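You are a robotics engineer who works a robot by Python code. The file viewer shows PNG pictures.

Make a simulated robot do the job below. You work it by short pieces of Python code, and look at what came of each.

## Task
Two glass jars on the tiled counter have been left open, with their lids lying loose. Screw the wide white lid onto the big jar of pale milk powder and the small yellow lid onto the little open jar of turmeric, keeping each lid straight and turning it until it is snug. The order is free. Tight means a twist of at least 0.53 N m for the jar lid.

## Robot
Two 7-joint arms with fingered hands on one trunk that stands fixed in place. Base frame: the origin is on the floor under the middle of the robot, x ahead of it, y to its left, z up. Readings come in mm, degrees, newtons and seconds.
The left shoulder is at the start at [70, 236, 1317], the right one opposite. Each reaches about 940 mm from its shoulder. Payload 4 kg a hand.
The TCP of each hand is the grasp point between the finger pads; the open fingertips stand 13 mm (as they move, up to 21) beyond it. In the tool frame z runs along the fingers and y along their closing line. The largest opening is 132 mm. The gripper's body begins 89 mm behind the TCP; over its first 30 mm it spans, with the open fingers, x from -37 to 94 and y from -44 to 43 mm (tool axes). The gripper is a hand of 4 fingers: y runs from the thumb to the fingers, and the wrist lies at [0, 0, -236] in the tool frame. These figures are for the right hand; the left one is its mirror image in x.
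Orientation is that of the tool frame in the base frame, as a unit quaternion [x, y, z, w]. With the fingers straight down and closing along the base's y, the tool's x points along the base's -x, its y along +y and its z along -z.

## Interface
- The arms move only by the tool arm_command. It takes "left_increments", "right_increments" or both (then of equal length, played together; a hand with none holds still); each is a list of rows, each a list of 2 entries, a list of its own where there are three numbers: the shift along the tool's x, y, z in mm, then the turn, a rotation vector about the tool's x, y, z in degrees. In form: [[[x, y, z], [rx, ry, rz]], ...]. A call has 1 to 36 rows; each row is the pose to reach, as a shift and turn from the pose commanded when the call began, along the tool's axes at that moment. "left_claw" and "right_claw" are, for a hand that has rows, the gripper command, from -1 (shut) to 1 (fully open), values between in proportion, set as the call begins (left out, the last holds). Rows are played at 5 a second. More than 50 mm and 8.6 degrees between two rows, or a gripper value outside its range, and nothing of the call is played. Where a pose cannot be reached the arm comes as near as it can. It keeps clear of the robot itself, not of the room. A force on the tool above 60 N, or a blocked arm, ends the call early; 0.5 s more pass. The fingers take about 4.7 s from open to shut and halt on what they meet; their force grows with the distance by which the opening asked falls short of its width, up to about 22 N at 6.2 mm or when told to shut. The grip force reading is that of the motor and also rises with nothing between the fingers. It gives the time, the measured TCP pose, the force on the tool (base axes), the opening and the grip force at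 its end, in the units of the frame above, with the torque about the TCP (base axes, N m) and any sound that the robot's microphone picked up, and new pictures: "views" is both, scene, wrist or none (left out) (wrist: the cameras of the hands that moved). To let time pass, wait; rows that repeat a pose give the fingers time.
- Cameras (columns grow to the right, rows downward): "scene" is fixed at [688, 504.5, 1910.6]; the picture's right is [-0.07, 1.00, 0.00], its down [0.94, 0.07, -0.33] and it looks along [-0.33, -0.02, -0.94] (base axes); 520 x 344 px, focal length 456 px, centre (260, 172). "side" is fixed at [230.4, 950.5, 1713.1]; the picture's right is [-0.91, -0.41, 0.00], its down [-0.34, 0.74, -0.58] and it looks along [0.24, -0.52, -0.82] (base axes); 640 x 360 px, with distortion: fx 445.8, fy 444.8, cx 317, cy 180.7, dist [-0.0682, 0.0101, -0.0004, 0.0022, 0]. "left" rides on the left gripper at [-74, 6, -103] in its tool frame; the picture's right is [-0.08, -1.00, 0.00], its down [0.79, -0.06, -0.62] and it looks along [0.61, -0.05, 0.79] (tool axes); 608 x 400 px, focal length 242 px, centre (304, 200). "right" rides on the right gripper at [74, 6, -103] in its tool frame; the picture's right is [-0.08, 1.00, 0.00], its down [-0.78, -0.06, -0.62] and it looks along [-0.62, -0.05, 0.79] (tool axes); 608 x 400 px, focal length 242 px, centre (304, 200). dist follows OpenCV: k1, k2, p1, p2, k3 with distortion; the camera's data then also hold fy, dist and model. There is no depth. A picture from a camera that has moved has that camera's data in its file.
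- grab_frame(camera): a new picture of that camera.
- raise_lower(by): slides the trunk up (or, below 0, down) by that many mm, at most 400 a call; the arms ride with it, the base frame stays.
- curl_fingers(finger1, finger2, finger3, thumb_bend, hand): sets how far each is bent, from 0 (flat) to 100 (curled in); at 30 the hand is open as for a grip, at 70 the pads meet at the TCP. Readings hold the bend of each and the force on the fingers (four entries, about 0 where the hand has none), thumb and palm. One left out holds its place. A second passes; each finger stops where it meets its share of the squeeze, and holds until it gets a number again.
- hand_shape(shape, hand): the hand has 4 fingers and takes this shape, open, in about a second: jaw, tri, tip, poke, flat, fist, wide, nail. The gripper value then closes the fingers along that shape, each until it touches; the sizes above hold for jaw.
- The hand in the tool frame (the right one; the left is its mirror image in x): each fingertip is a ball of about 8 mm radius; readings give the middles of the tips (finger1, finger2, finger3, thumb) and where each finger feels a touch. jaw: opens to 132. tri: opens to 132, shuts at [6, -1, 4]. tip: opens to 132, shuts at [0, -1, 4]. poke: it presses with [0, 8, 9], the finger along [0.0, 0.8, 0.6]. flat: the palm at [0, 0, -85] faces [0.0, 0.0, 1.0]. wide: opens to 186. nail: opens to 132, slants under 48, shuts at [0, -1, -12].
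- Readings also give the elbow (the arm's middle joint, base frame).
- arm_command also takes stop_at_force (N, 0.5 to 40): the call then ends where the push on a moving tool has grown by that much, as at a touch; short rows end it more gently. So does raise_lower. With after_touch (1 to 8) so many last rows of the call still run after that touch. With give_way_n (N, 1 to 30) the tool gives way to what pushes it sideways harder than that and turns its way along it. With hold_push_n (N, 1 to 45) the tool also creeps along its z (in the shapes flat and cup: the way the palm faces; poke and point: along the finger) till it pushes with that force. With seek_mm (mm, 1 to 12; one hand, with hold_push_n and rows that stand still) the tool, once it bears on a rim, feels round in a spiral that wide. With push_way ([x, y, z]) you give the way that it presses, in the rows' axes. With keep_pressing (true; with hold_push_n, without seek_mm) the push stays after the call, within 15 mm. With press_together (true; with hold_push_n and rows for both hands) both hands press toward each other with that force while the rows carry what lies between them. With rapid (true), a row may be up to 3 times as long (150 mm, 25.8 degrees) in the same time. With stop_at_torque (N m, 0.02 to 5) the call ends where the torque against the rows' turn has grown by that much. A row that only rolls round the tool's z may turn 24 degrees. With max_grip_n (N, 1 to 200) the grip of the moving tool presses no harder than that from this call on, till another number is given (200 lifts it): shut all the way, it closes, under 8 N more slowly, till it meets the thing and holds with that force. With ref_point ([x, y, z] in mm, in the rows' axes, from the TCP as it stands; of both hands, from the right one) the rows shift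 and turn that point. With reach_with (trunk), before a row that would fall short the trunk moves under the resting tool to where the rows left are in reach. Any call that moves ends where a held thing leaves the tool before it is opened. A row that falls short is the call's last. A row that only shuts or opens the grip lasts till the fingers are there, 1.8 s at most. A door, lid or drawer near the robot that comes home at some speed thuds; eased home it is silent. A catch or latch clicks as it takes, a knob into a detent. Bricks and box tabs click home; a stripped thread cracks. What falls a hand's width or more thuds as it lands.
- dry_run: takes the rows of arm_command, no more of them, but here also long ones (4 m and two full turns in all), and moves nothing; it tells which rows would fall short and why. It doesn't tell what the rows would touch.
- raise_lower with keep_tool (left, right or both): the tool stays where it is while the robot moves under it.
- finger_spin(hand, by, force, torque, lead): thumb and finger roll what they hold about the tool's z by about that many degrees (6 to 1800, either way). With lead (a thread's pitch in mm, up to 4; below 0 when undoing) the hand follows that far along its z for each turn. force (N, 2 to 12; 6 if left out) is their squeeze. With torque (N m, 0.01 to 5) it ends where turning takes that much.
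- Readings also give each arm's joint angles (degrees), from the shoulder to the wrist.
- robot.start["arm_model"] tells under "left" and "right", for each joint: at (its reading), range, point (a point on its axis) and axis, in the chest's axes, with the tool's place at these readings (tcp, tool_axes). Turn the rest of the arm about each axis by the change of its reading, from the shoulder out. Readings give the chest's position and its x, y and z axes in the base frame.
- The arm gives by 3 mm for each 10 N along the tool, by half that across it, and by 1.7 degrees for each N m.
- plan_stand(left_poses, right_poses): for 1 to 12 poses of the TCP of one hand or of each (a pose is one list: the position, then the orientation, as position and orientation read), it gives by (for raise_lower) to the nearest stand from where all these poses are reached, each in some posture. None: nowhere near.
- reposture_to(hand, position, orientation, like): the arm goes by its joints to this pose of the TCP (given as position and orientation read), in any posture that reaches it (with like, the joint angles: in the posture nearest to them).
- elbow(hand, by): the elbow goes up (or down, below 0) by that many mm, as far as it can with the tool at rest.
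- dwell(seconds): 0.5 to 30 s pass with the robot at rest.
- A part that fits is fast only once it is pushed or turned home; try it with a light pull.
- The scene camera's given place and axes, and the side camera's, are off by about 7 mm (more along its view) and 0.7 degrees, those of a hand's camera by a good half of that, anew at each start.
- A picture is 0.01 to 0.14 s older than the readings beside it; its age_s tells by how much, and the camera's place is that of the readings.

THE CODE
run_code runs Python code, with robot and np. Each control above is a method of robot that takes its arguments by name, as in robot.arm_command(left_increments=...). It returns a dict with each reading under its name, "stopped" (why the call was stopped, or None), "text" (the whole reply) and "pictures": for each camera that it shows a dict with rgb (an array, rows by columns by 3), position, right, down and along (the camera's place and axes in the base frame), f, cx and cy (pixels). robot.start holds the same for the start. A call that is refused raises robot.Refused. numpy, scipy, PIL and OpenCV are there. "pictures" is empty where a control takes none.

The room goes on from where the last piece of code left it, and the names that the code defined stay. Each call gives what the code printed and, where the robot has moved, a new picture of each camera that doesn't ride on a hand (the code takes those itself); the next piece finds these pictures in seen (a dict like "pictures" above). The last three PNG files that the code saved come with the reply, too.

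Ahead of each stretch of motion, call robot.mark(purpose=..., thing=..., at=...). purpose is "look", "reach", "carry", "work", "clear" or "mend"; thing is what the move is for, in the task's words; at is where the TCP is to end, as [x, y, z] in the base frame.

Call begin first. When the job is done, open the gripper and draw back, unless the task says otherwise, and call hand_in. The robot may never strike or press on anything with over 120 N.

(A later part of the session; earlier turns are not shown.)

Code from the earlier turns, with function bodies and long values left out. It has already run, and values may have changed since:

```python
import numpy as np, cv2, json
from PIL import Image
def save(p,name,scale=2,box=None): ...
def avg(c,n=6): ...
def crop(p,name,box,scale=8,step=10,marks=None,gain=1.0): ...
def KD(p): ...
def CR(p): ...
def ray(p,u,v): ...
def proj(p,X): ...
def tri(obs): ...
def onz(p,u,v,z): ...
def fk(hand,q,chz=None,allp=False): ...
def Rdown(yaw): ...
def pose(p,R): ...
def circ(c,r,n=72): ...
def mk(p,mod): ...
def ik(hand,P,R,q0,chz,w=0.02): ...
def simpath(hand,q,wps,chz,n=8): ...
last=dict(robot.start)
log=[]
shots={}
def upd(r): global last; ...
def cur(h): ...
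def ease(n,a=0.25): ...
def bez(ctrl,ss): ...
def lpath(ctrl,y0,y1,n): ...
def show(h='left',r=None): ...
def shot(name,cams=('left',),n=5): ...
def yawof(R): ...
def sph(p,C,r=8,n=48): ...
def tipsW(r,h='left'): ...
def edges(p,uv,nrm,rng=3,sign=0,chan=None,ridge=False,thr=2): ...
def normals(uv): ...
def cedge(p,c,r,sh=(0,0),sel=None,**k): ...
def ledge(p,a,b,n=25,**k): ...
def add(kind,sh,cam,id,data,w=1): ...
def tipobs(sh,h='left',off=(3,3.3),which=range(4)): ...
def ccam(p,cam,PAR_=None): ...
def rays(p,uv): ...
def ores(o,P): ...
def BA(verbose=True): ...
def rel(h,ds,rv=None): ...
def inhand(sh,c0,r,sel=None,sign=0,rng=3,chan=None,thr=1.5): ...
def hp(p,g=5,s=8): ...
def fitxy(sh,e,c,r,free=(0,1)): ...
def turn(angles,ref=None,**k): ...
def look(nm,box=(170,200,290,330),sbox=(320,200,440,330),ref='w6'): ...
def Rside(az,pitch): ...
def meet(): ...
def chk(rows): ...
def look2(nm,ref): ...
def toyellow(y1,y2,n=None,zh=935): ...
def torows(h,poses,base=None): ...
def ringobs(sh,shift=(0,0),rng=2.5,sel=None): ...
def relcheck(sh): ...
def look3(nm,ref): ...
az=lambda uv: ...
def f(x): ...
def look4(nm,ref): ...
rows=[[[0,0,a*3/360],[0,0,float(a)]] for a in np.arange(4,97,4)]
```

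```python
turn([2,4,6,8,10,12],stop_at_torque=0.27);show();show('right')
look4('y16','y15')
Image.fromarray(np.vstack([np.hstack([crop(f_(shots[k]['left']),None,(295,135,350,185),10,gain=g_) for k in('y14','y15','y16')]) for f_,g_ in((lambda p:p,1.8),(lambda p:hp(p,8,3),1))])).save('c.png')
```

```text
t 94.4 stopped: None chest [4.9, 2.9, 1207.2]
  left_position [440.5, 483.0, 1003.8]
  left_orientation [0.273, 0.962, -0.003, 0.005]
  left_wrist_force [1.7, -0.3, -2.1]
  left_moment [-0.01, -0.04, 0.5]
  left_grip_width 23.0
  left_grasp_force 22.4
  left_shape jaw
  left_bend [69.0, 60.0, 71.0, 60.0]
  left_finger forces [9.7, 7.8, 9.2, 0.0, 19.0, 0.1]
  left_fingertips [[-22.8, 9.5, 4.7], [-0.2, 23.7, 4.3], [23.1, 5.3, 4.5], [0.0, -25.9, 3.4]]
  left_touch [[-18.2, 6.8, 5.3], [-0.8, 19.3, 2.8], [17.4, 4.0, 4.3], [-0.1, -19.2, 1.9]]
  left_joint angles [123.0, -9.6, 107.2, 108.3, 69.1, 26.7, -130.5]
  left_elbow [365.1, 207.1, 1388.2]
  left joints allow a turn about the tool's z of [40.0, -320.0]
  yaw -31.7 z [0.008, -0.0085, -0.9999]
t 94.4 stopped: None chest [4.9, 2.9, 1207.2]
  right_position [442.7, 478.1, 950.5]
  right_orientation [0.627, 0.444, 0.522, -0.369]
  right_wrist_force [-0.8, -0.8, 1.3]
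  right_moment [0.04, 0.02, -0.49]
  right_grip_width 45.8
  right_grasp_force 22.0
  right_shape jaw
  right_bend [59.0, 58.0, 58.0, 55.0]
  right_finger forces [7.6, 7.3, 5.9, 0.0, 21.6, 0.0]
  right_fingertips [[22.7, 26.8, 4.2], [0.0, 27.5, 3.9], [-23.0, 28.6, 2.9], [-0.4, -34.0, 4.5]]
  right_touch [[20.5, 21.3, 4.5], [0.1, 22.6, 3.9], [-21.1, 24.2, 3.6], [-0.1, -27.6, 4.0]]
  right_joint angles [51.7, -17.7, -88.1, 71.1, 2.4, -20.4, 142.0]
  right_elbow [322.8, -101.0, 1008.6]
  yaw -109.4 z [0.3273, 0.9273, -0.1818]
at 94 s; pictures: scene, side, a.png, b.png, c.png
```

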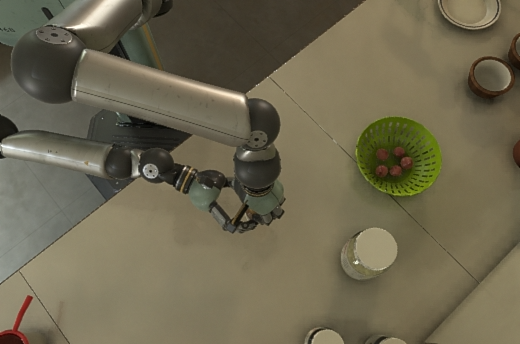

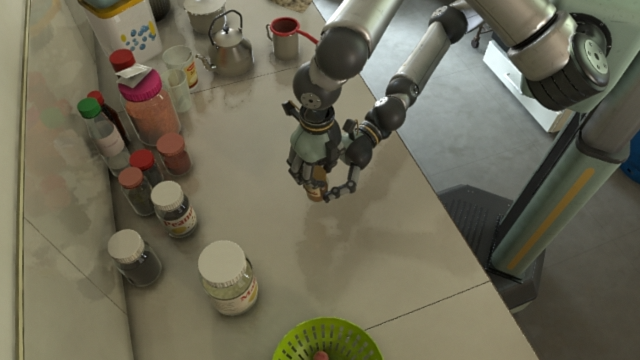

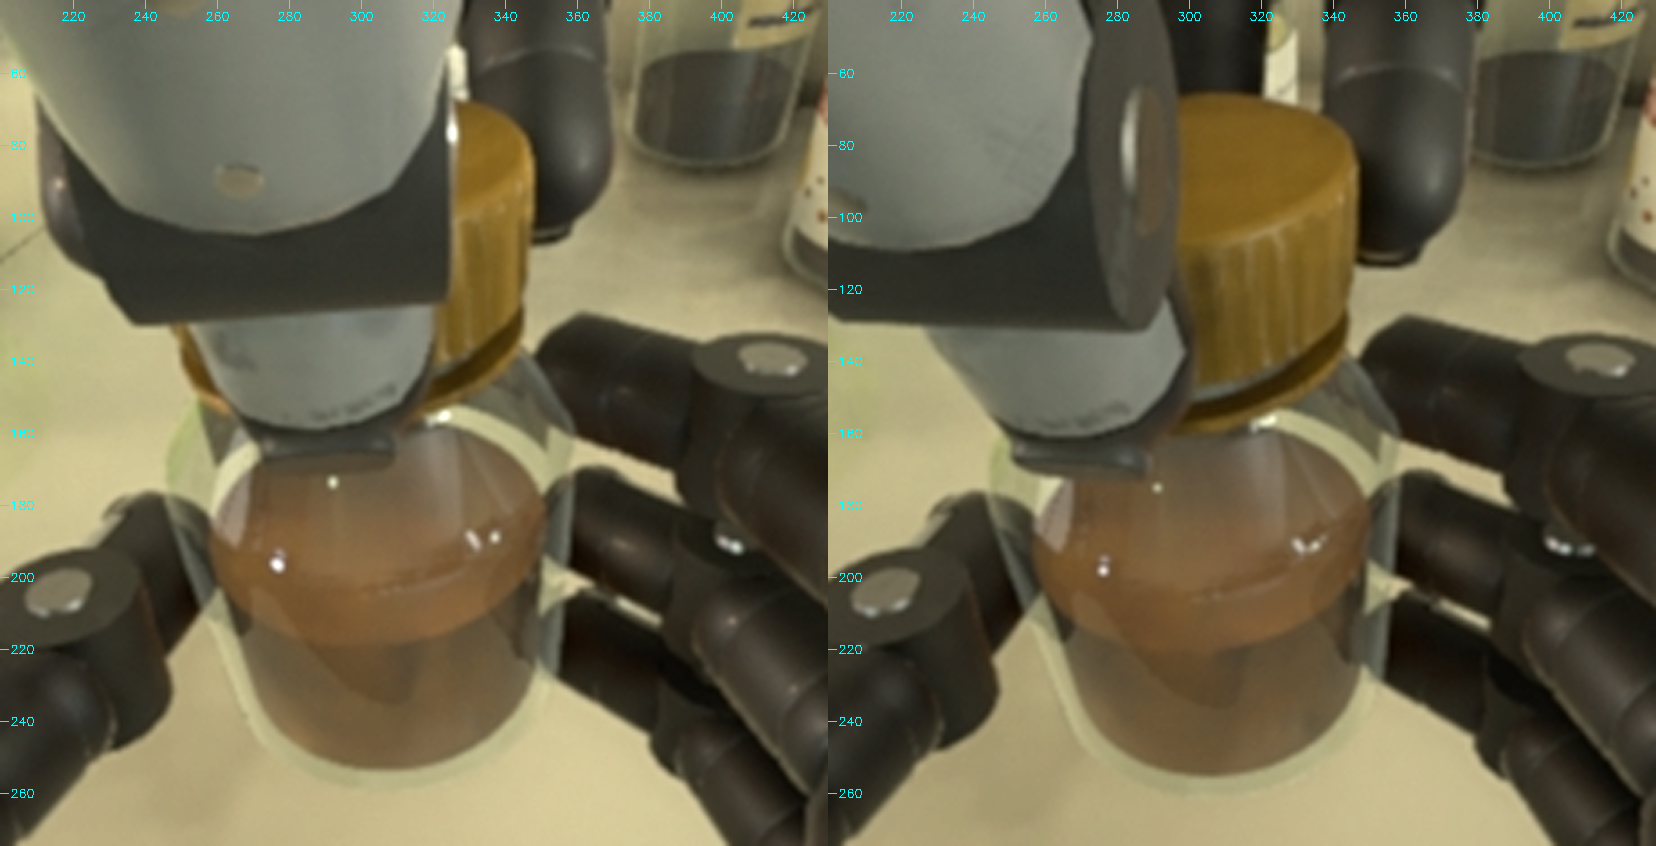

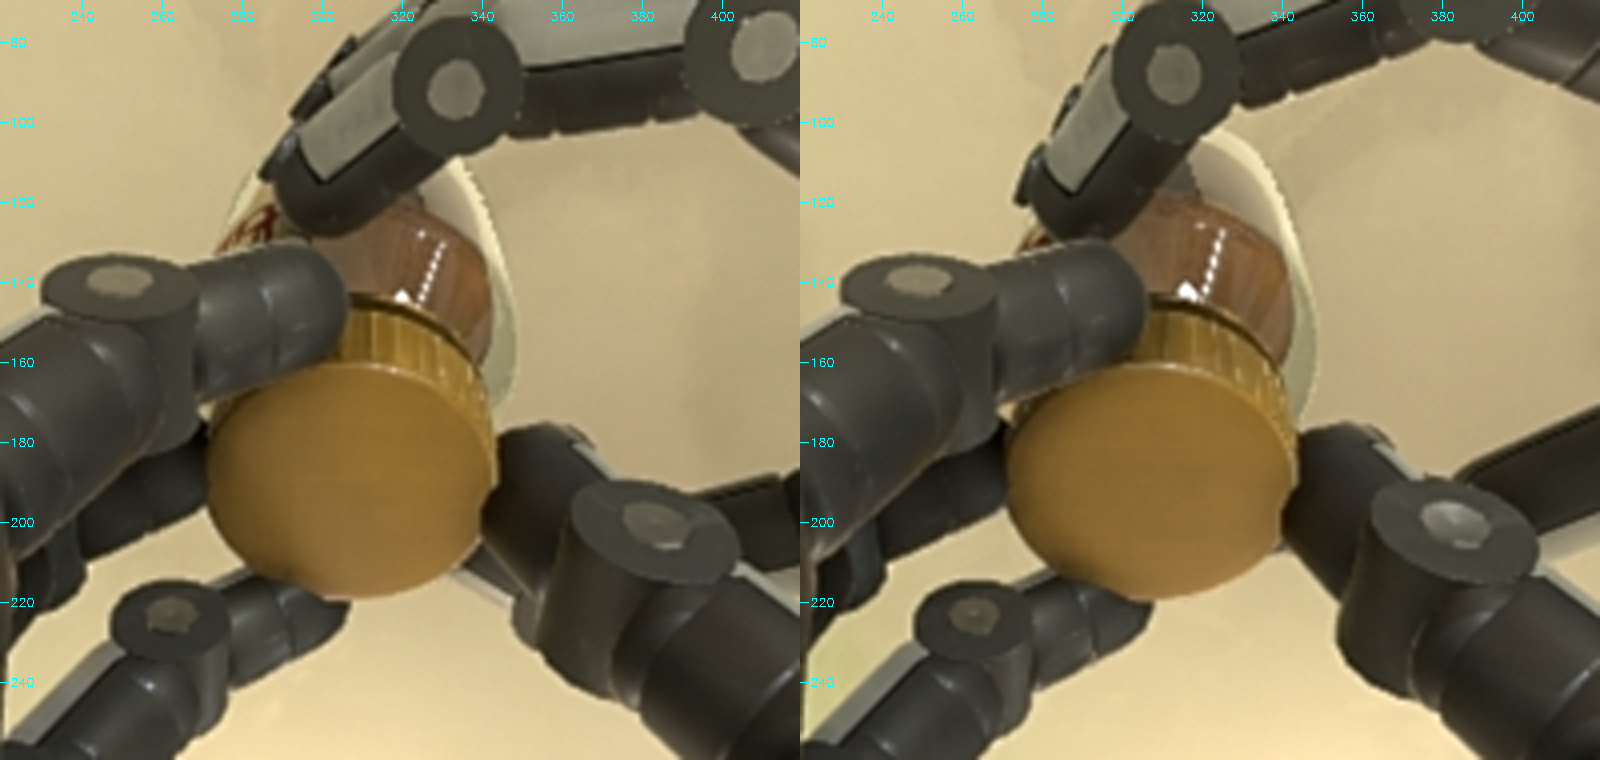

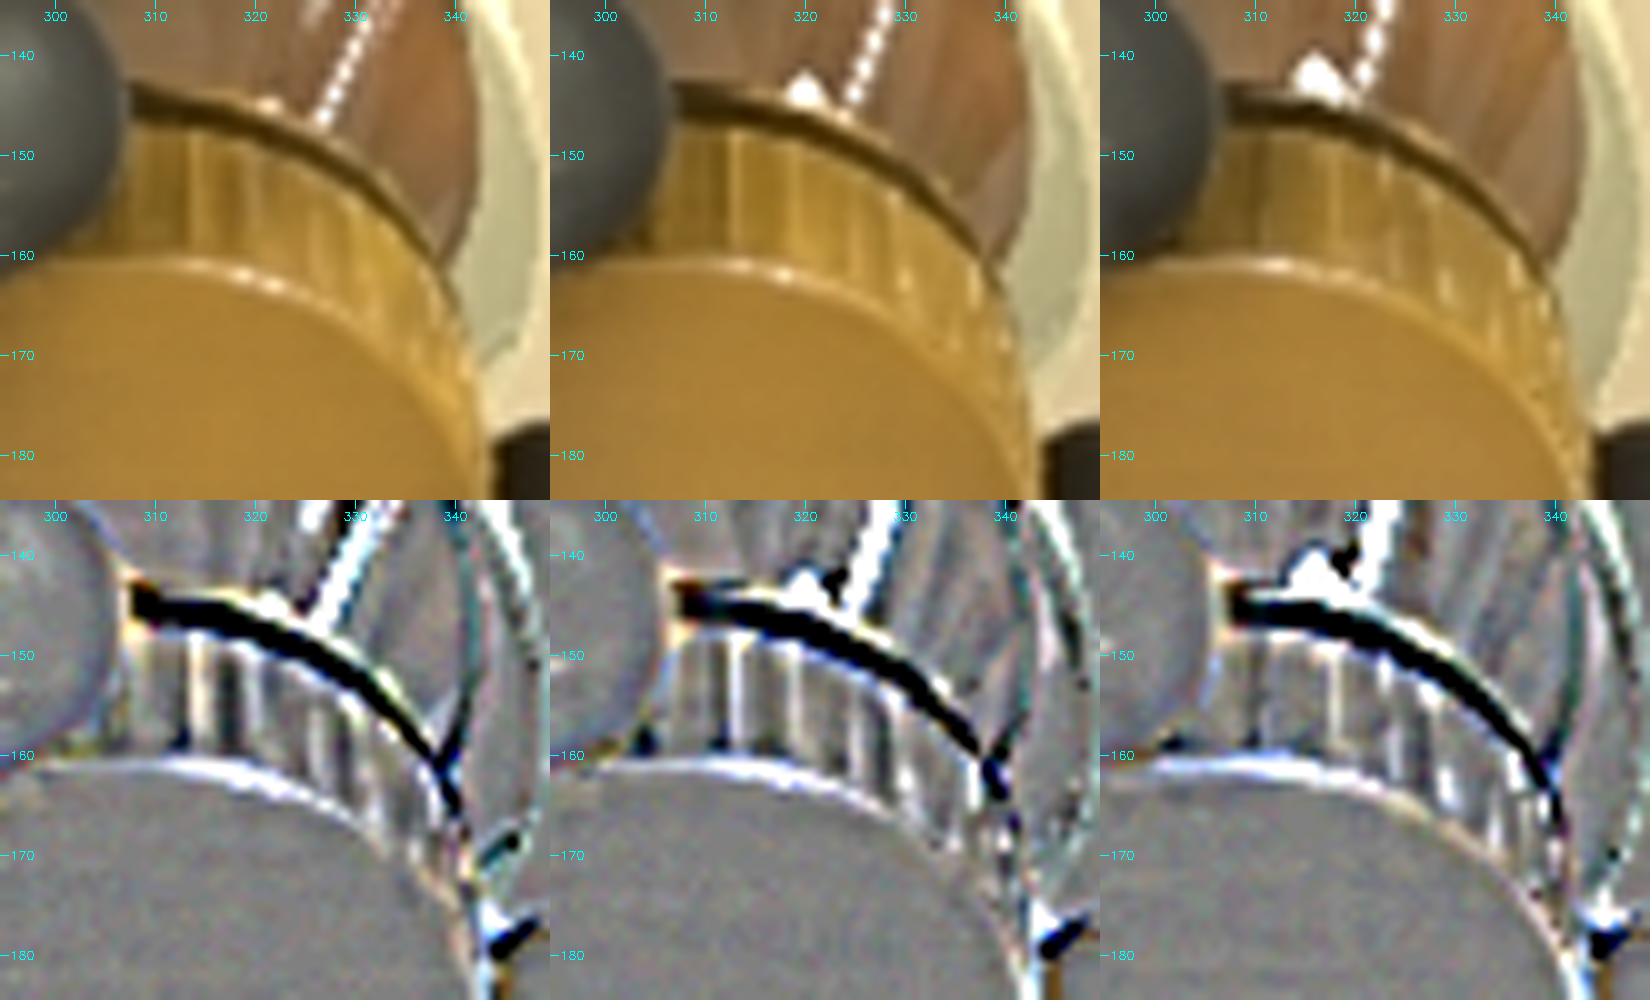

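```python
turn([2,4,6,8,10,12],stop_at_torque=0.2);show();show('right')
look4('y17','y16')
Image.fromarray(np.vstack([np.hstack([crop(f_(shots[k]['left']),None,(295,135,350,185),10,gain=g_) for k in('y15','y16','y17')]) for f_,g_ in((lambda p:p,1.8),(lambda p:hp(p,8,3),1))])).save('c.png')
```

```text
t 95.8 stopped: None chest [5.0, 2.7, 1207.2]
  left_position [440.5, 484.2, 1004.2]
  left_orientation [0.372, 0.928, -0.001, 0.003]
  left_wrist_force [1.6, -0.9, -2.6]
  left_moment [-0.06, -0.01, 0.49]
  left_grip_width 22.1
  left_grasp_force 22.2
  left_shape jaw
  left_bend [70.0, 60.0, 72.0, 60.0]
  left_finger forces [12.7, 8.8, 17.1, 0.0, 19.8, 0.0]
  left_fingertips [[-22.4, 8.8, 5.4], [0.4, 25.0, 4.9], [22.8, 2.9, 2.9], [0.2, -25.2, 2.5]]
  left_touch [[-18.0, 8.1, 5.2], [0.0, 19.7, 2.8], [17.8, 3.8, 2.8], [-0.1, -18.9, 2.5]]
  left_joint angles [121.7, -9.9, 105.7, 108.1, 70.9, 26.1, -141.9]
  left_elbow [372.4, 205.2, 1382.2]
  left joints allow a turn about the tool's z of [30.0, -330.0]
  yaw -43.7 z [0.0048, -0.0041, -1.0]
t 95.8 stopped: None chest [5.0, 2.7, 1207.2]
  right_position [444.3, 478.4, 950.9]
  right_orientation [0.628, 0.443, 0.524, -0.367]
  right_wrist_force [-2.0, 1.0, -0.4]
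  right_moment [-0.04, -0.09, -0.51]
  right_grip_width 45.3
  right_grasp_force 22.1
  right_shape jaw
  right_bend [59.0, 58.0, 58.0, 55.0]
  right_finger forces [7.6, 7.0, 5.8, 0.0, 20.5, 0.0]
  right_fingertips [[22.7, 26.8, 4.2], [0.0, 27.5, 3.9], [-23.0, 28.6, 2.9], [-0.4, -34.0, 4.5]]
  right_touch [[20.9, 21.8, 3.7], [0.6, 22.5, 4.3], [-19.6, 23.9, 4.1], [-0.1, -28.6, 4.3]]
  right_joint angles [51.8, -17.8, -88.2, 71.1, 2.5, -20.5, 141.9]
  right_elbow [322.8, -101.0, 1008.6]
  yaw -109.8 z [0.333, 0.9253, -0.1814]
at 96 s; pictures: scene, side, a.png, b.png, c.png
```

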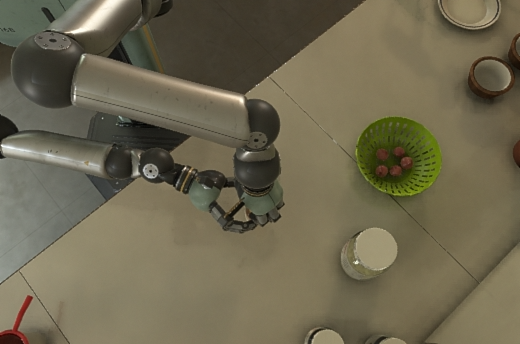

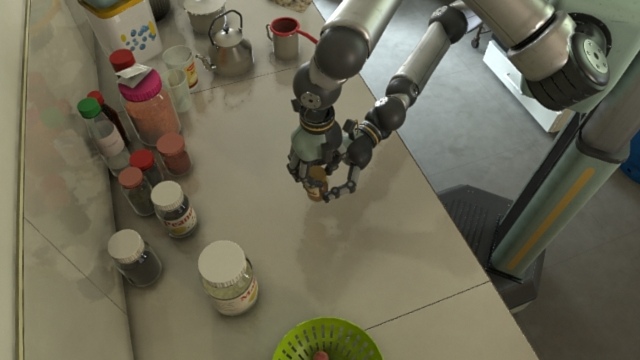

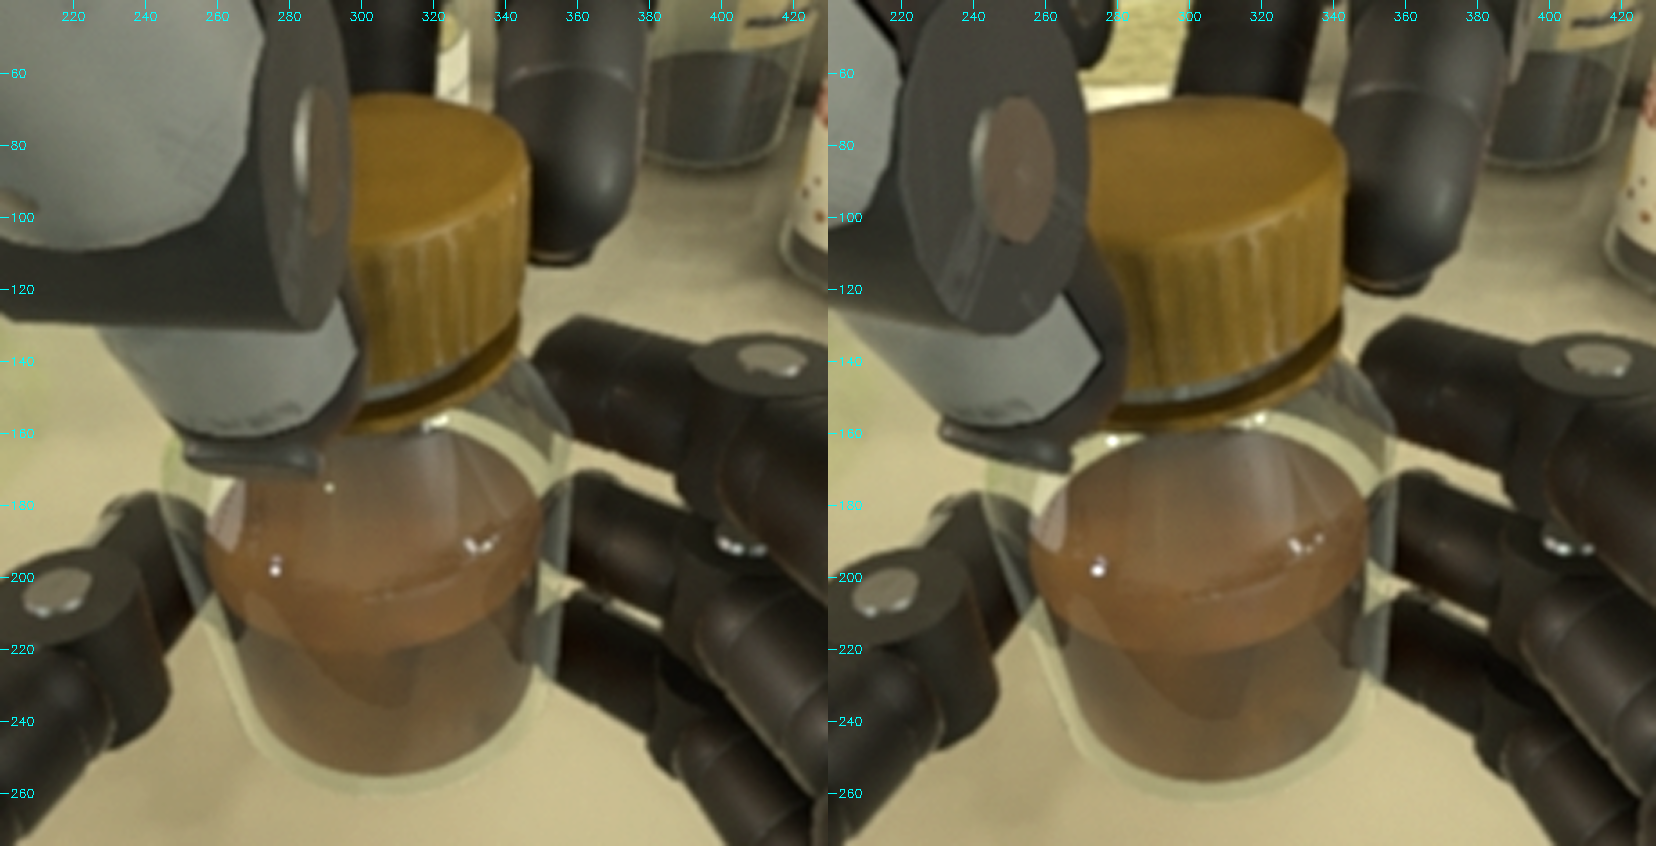

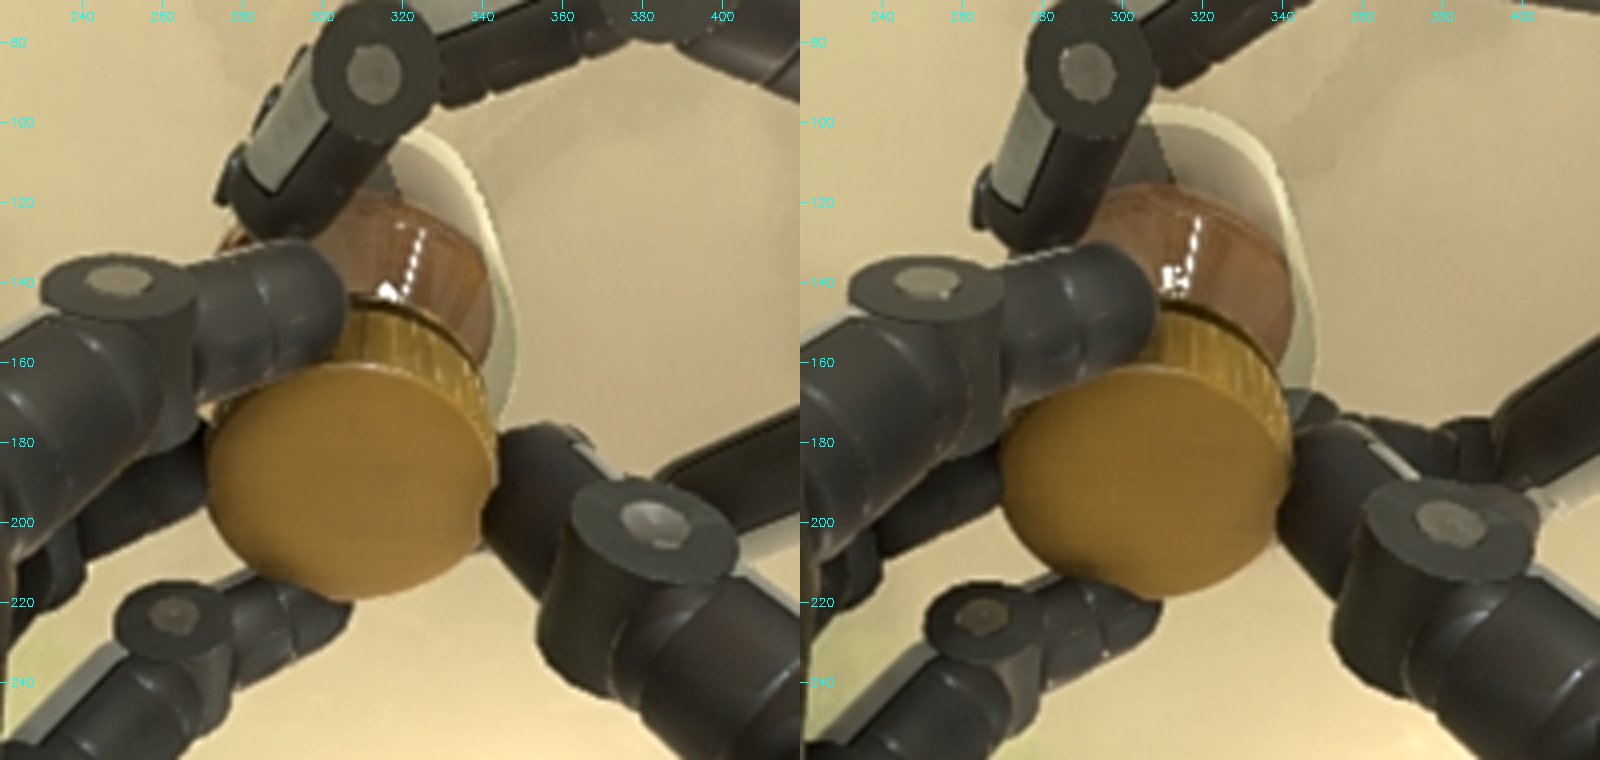

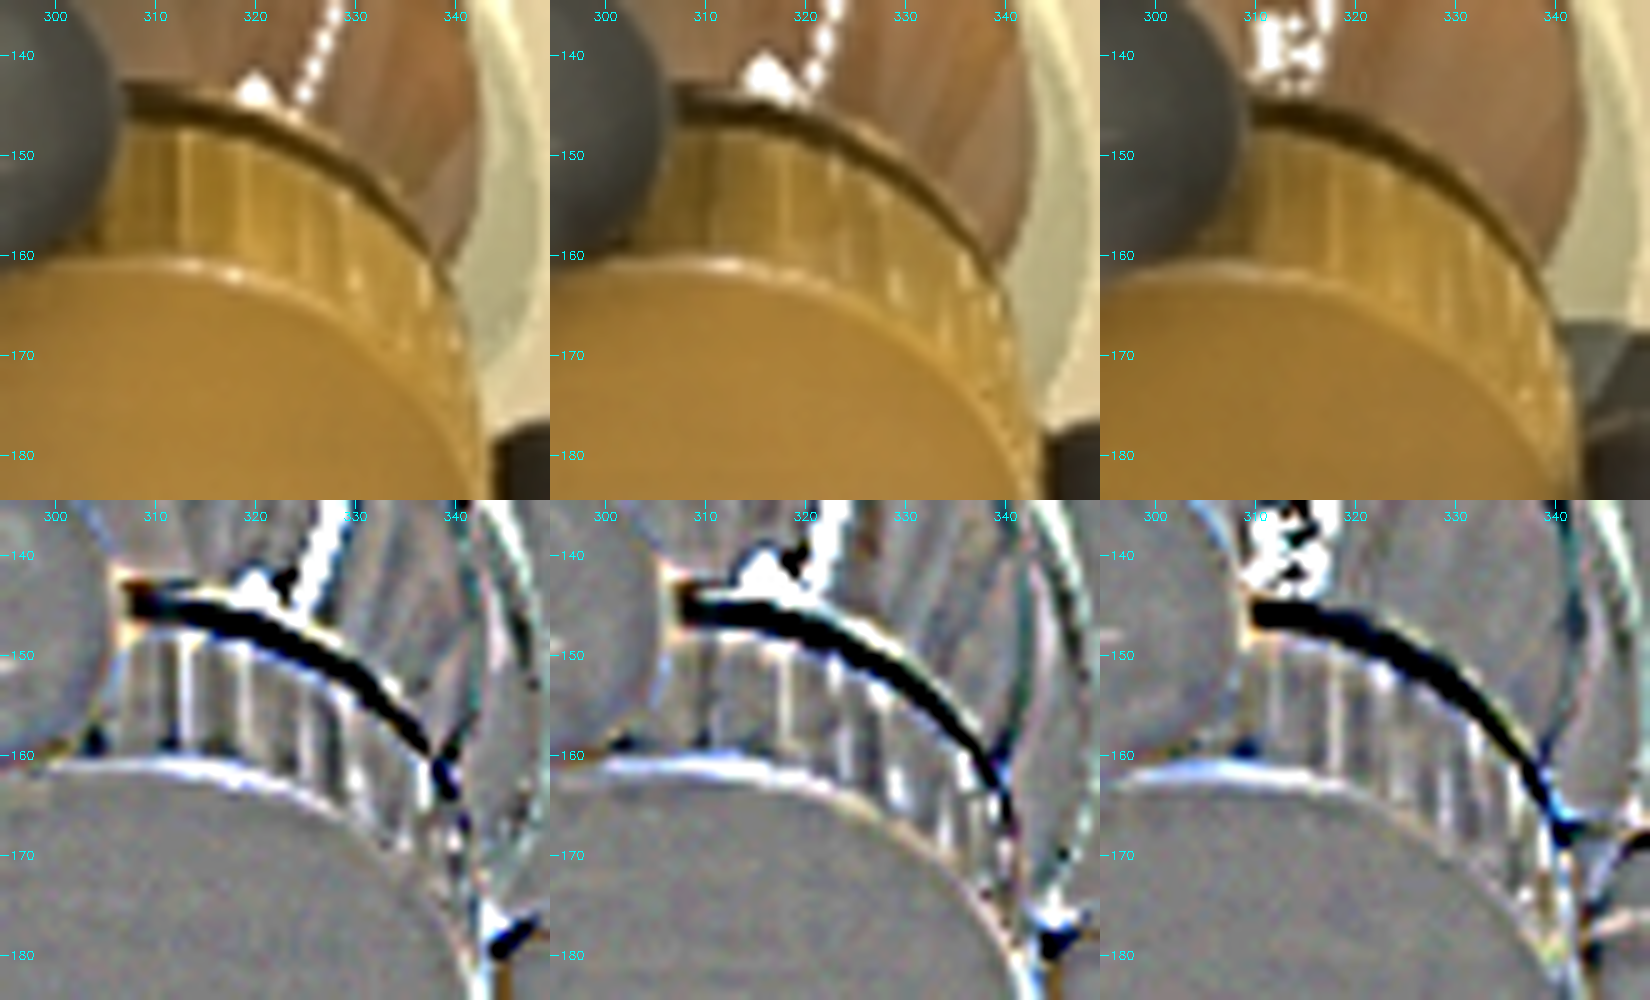

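```python
turn([2,4,6,7.5,9],stop_at_torque=0.2);show();show('right')
look4('y18','y17')
Image.fromarray(np.vstack([np.hstack([crop(hp(shots[k][c_],8,3),None,b_,10) for k in('y16','y17','y18')]) for c_,b_ in(('left',(295,135,350,185)),('right',(290,95,345,160)))])).save('c.png')
```

```text
t 97.2 stopped: None chest [5.0, 2.9, 1207.4]
  left_position [440.9, 483.8, 1004.2]
  left_orientation [0.453, 0.892, -0.004, 0.003]
  left_wrist_force [-0.5, -2.2, -1.0]
  left_moment [-0.1, 0.09, 0.22]
  left_grip_width 22.8
  left_grasp_force 21.7
  left_shape jaw
  left_bend [70.0, 60.0, 72.0, 60.0]
  left_finger forces [16.0, 9.1, 16.7, 0.0, 20.4, 0.1]
  left_fingertips [[-22.4, 8.8, 5.4], [0.4, 25.0, 4.9], [23.1, 4.6, 4.2], [0.2, -25.2, 2.5]]
  left_touch [[-18.1, 6.4, 4.8], [-0.2, 20.0, 3.8], [18.8, 5.2, 4.5], [0.3, -19.5, 2.5]]
  left_joint angles [121.2, -9.9, 105.3, 107.7, 71.7, 26.1, -151.8]
  left_elbow [370.8, 207.2, 1379.0]
  left joints allow a turn about the tool's z of [20.0, -340.0]
  yaw -53.8 z [0.0017, -0.0098, -1.0]
t 97.2 stopped: None chest [5.0, 2.9, 1207.4]
  right_position [443.4, 479.5, 951.2]
  right_orientation [0.626, 0.446, 0.522, -0.37]
  right_wrist_force [-0.1, 2.7, -0.4]
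  right_moment [-0.06, -0.02, -0.25]
  right_grip_width 43.8
  right_grasp_force 22.0
  right_shape jaw
  right_bend [59.0, 58.0, 58.0, 56.0]
  right_finger forces [6.0, 6.0, 5.2, 0.0, 19.8, 0.0]
  right_fingertips [[22.3, 25.3, 3.1], [-0.7, 28.1, 4.5], [-23.0, 28.6, 2.9], [0.5, -31.7, 4.6]]
  right_touch [[20.3, 21.5, 3.0], [-0.1, 23.0, 3.2], [-20.8, 24.7, 2.7], [0.6, -26.0, 2.5]]
  right_joint angles [51.8, -17.8, -88.1, 70.8, 2.0, -20.0, 142.1]
  right_elbow [324.5, -98.2, 1008.0]
  yaw -109.2 z [0.3234, 0.9287, -0.1814]
at 97 s; pictures: scene, side, a.png, b.png, c.png
```

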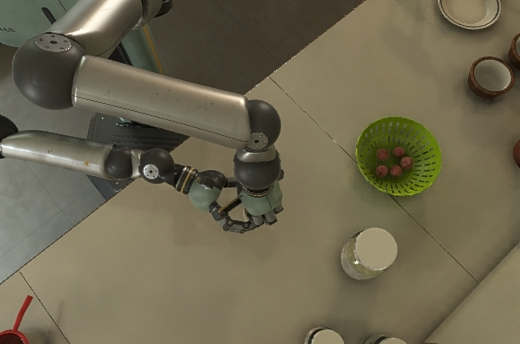

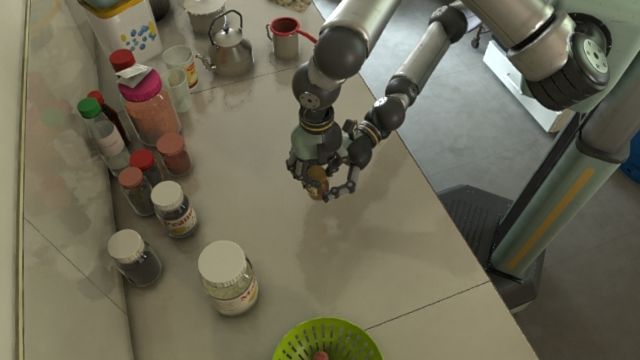

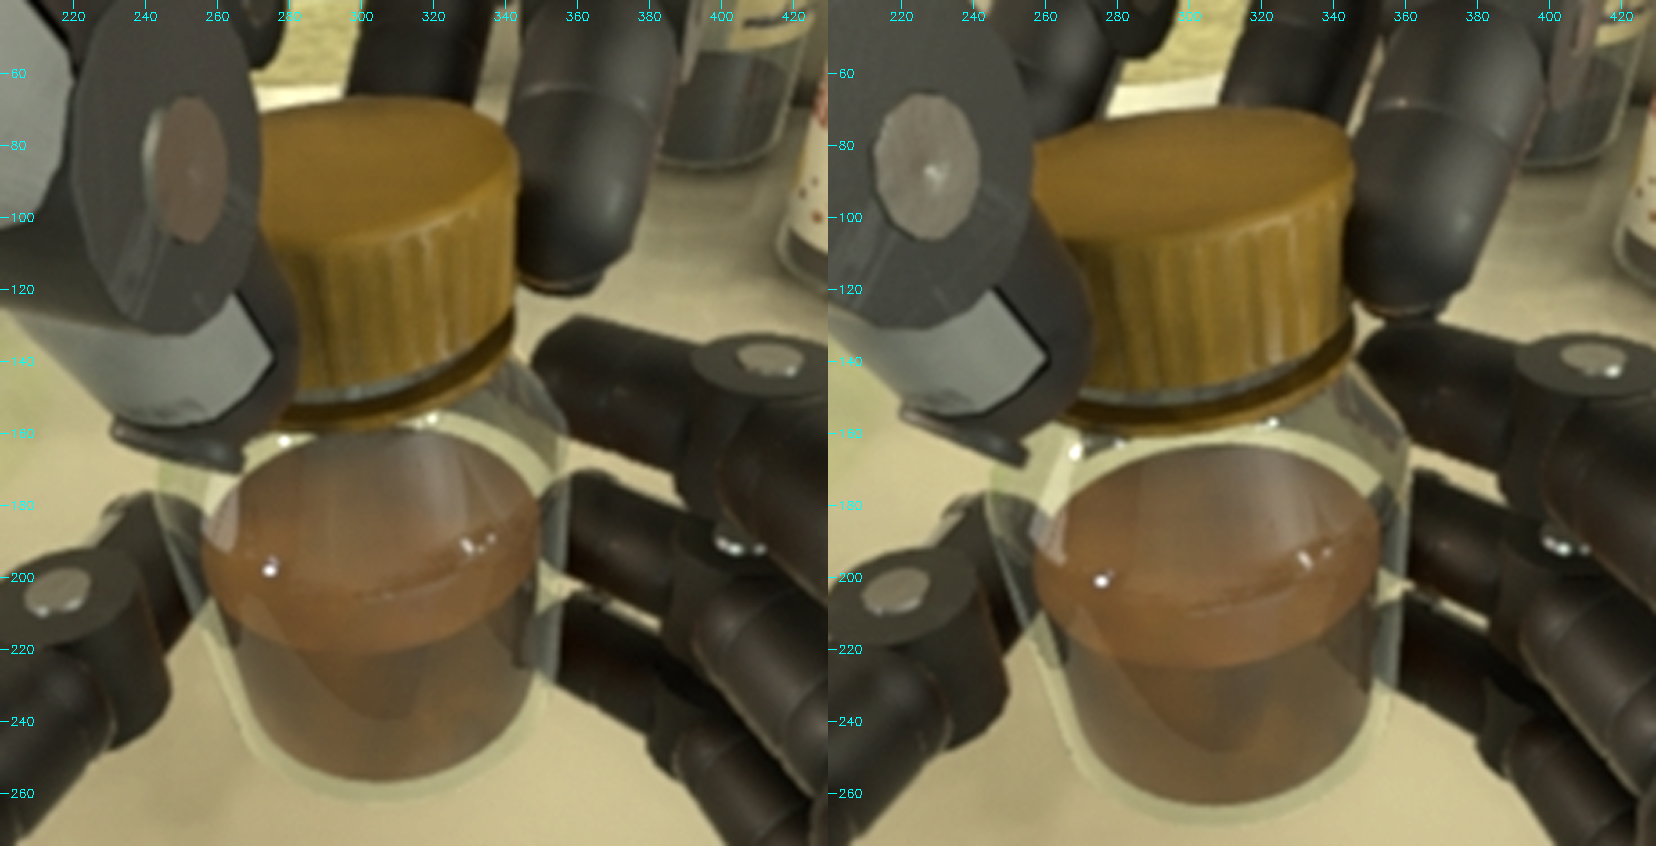

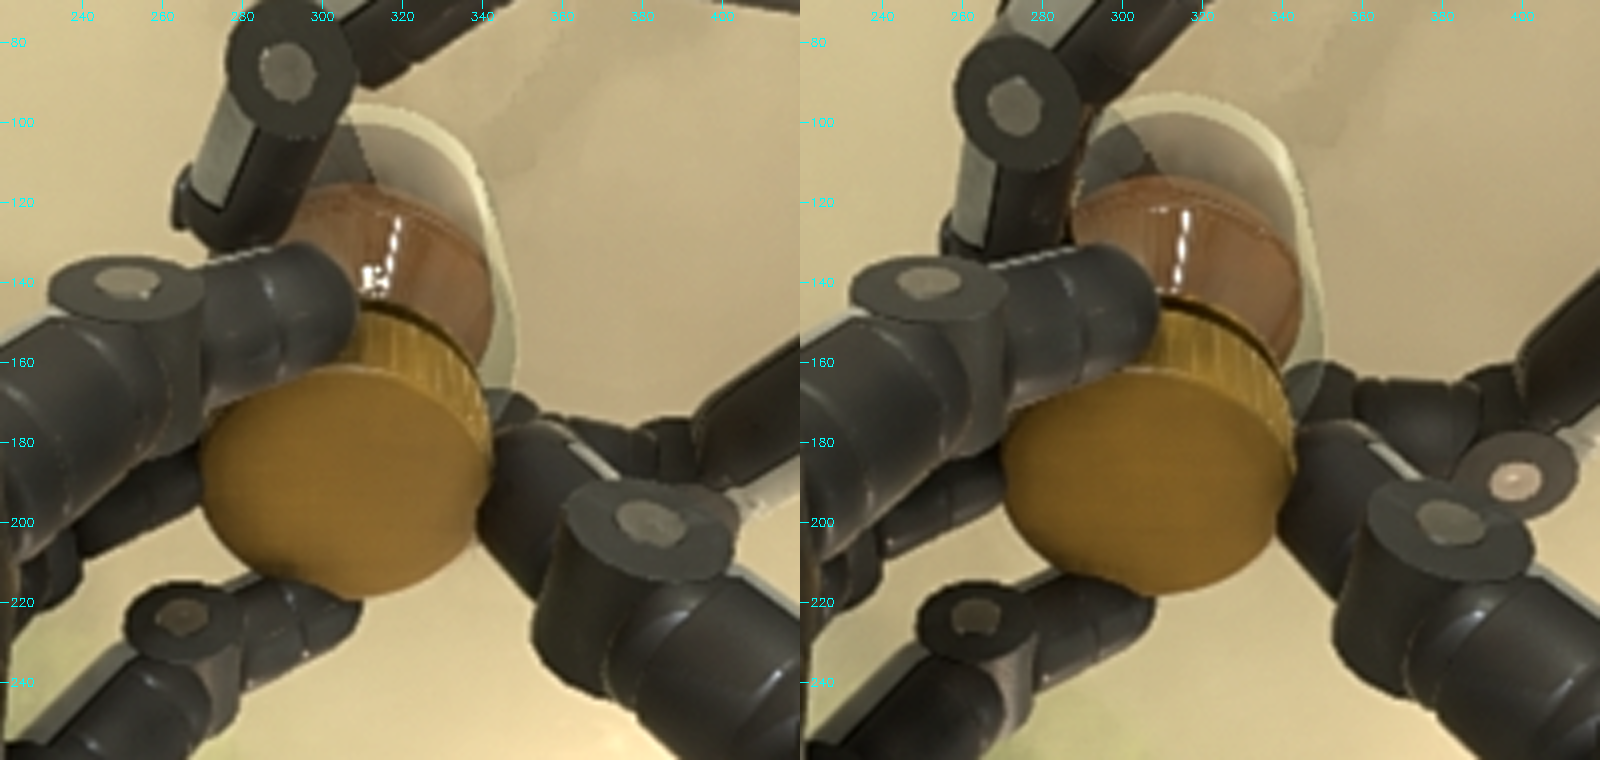

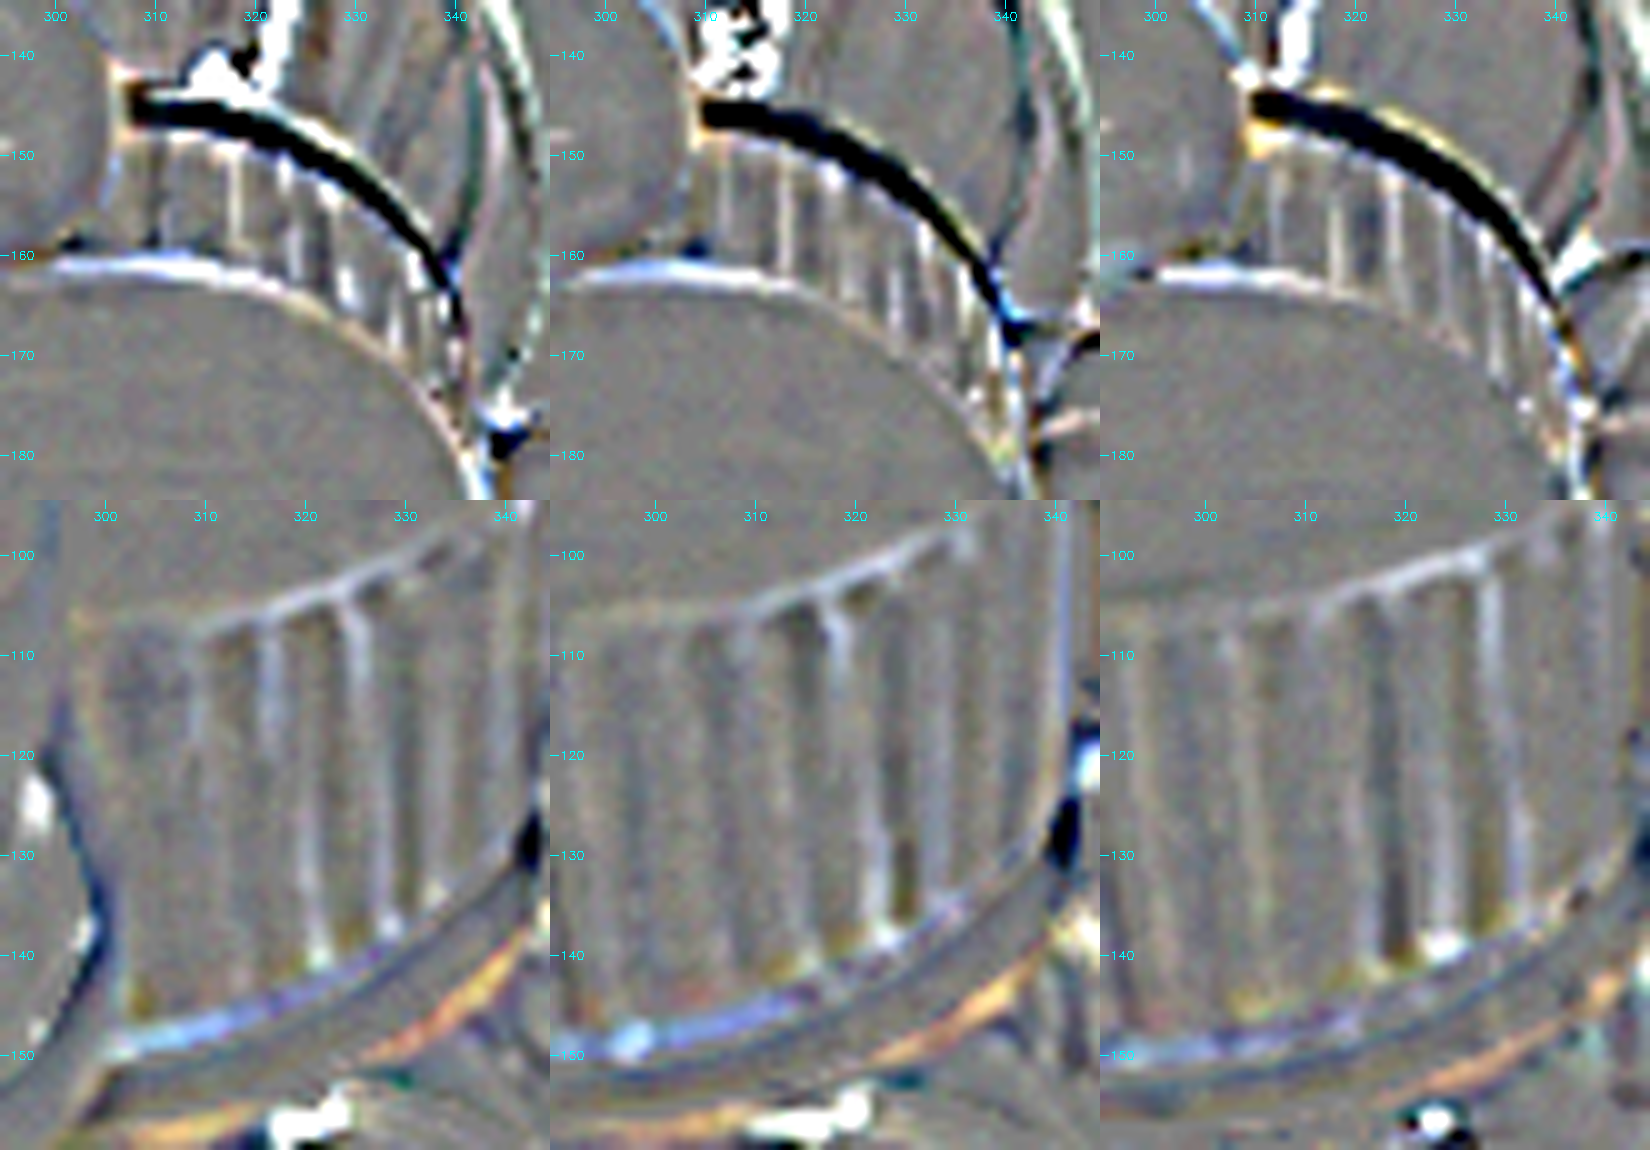

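```python
ks=('y15','y16','y17','y18')
def stretch(p,box,ch=(0,1,0)):
    g=p['rgb'].astype(float)@np.array(ch,float);x0,y0,x1,y1=box;lo,hi=np.percentile(g[y0:y1,x0:x1],[2,98]);q=dict(p);q['rgb']=np.repeat(np.clip((g-lo)/(hi-lo)*255,0,255)[...,None],3,2).astype(np.uint8);return q
Image.fromarray(np.hstack([crop(shots[k]['side'],None,(298,165,334,208),12,gain=1.8,step=5) for k in ks])).save('a.png')
Image.fromarray(np.vstack([np.hstack([crop(stretch(shots[k]['right'],(275,195,340,245),(1,1,0)),None,(245,150,365,270),6) for k in kk]) for kk in(ks[:2],ks[2:])])).save('b.png')
Image.fromarray(np.vstack([np.hstack([crop(shots[k]['left'],None,(255,85,360,160),7,gain=1.7) for k in kk]) for kk in(ks[:2],ks[2:])])).save('c.png')
print([ (r['t'],[k for k in r if 'sound' in k or 'hear' in k]) for r in log if 'sound' in r['text'] or 'crack' in r['text']])
```

```text
[]
at 97 s; pictures: a.png, b.png, c.png
```

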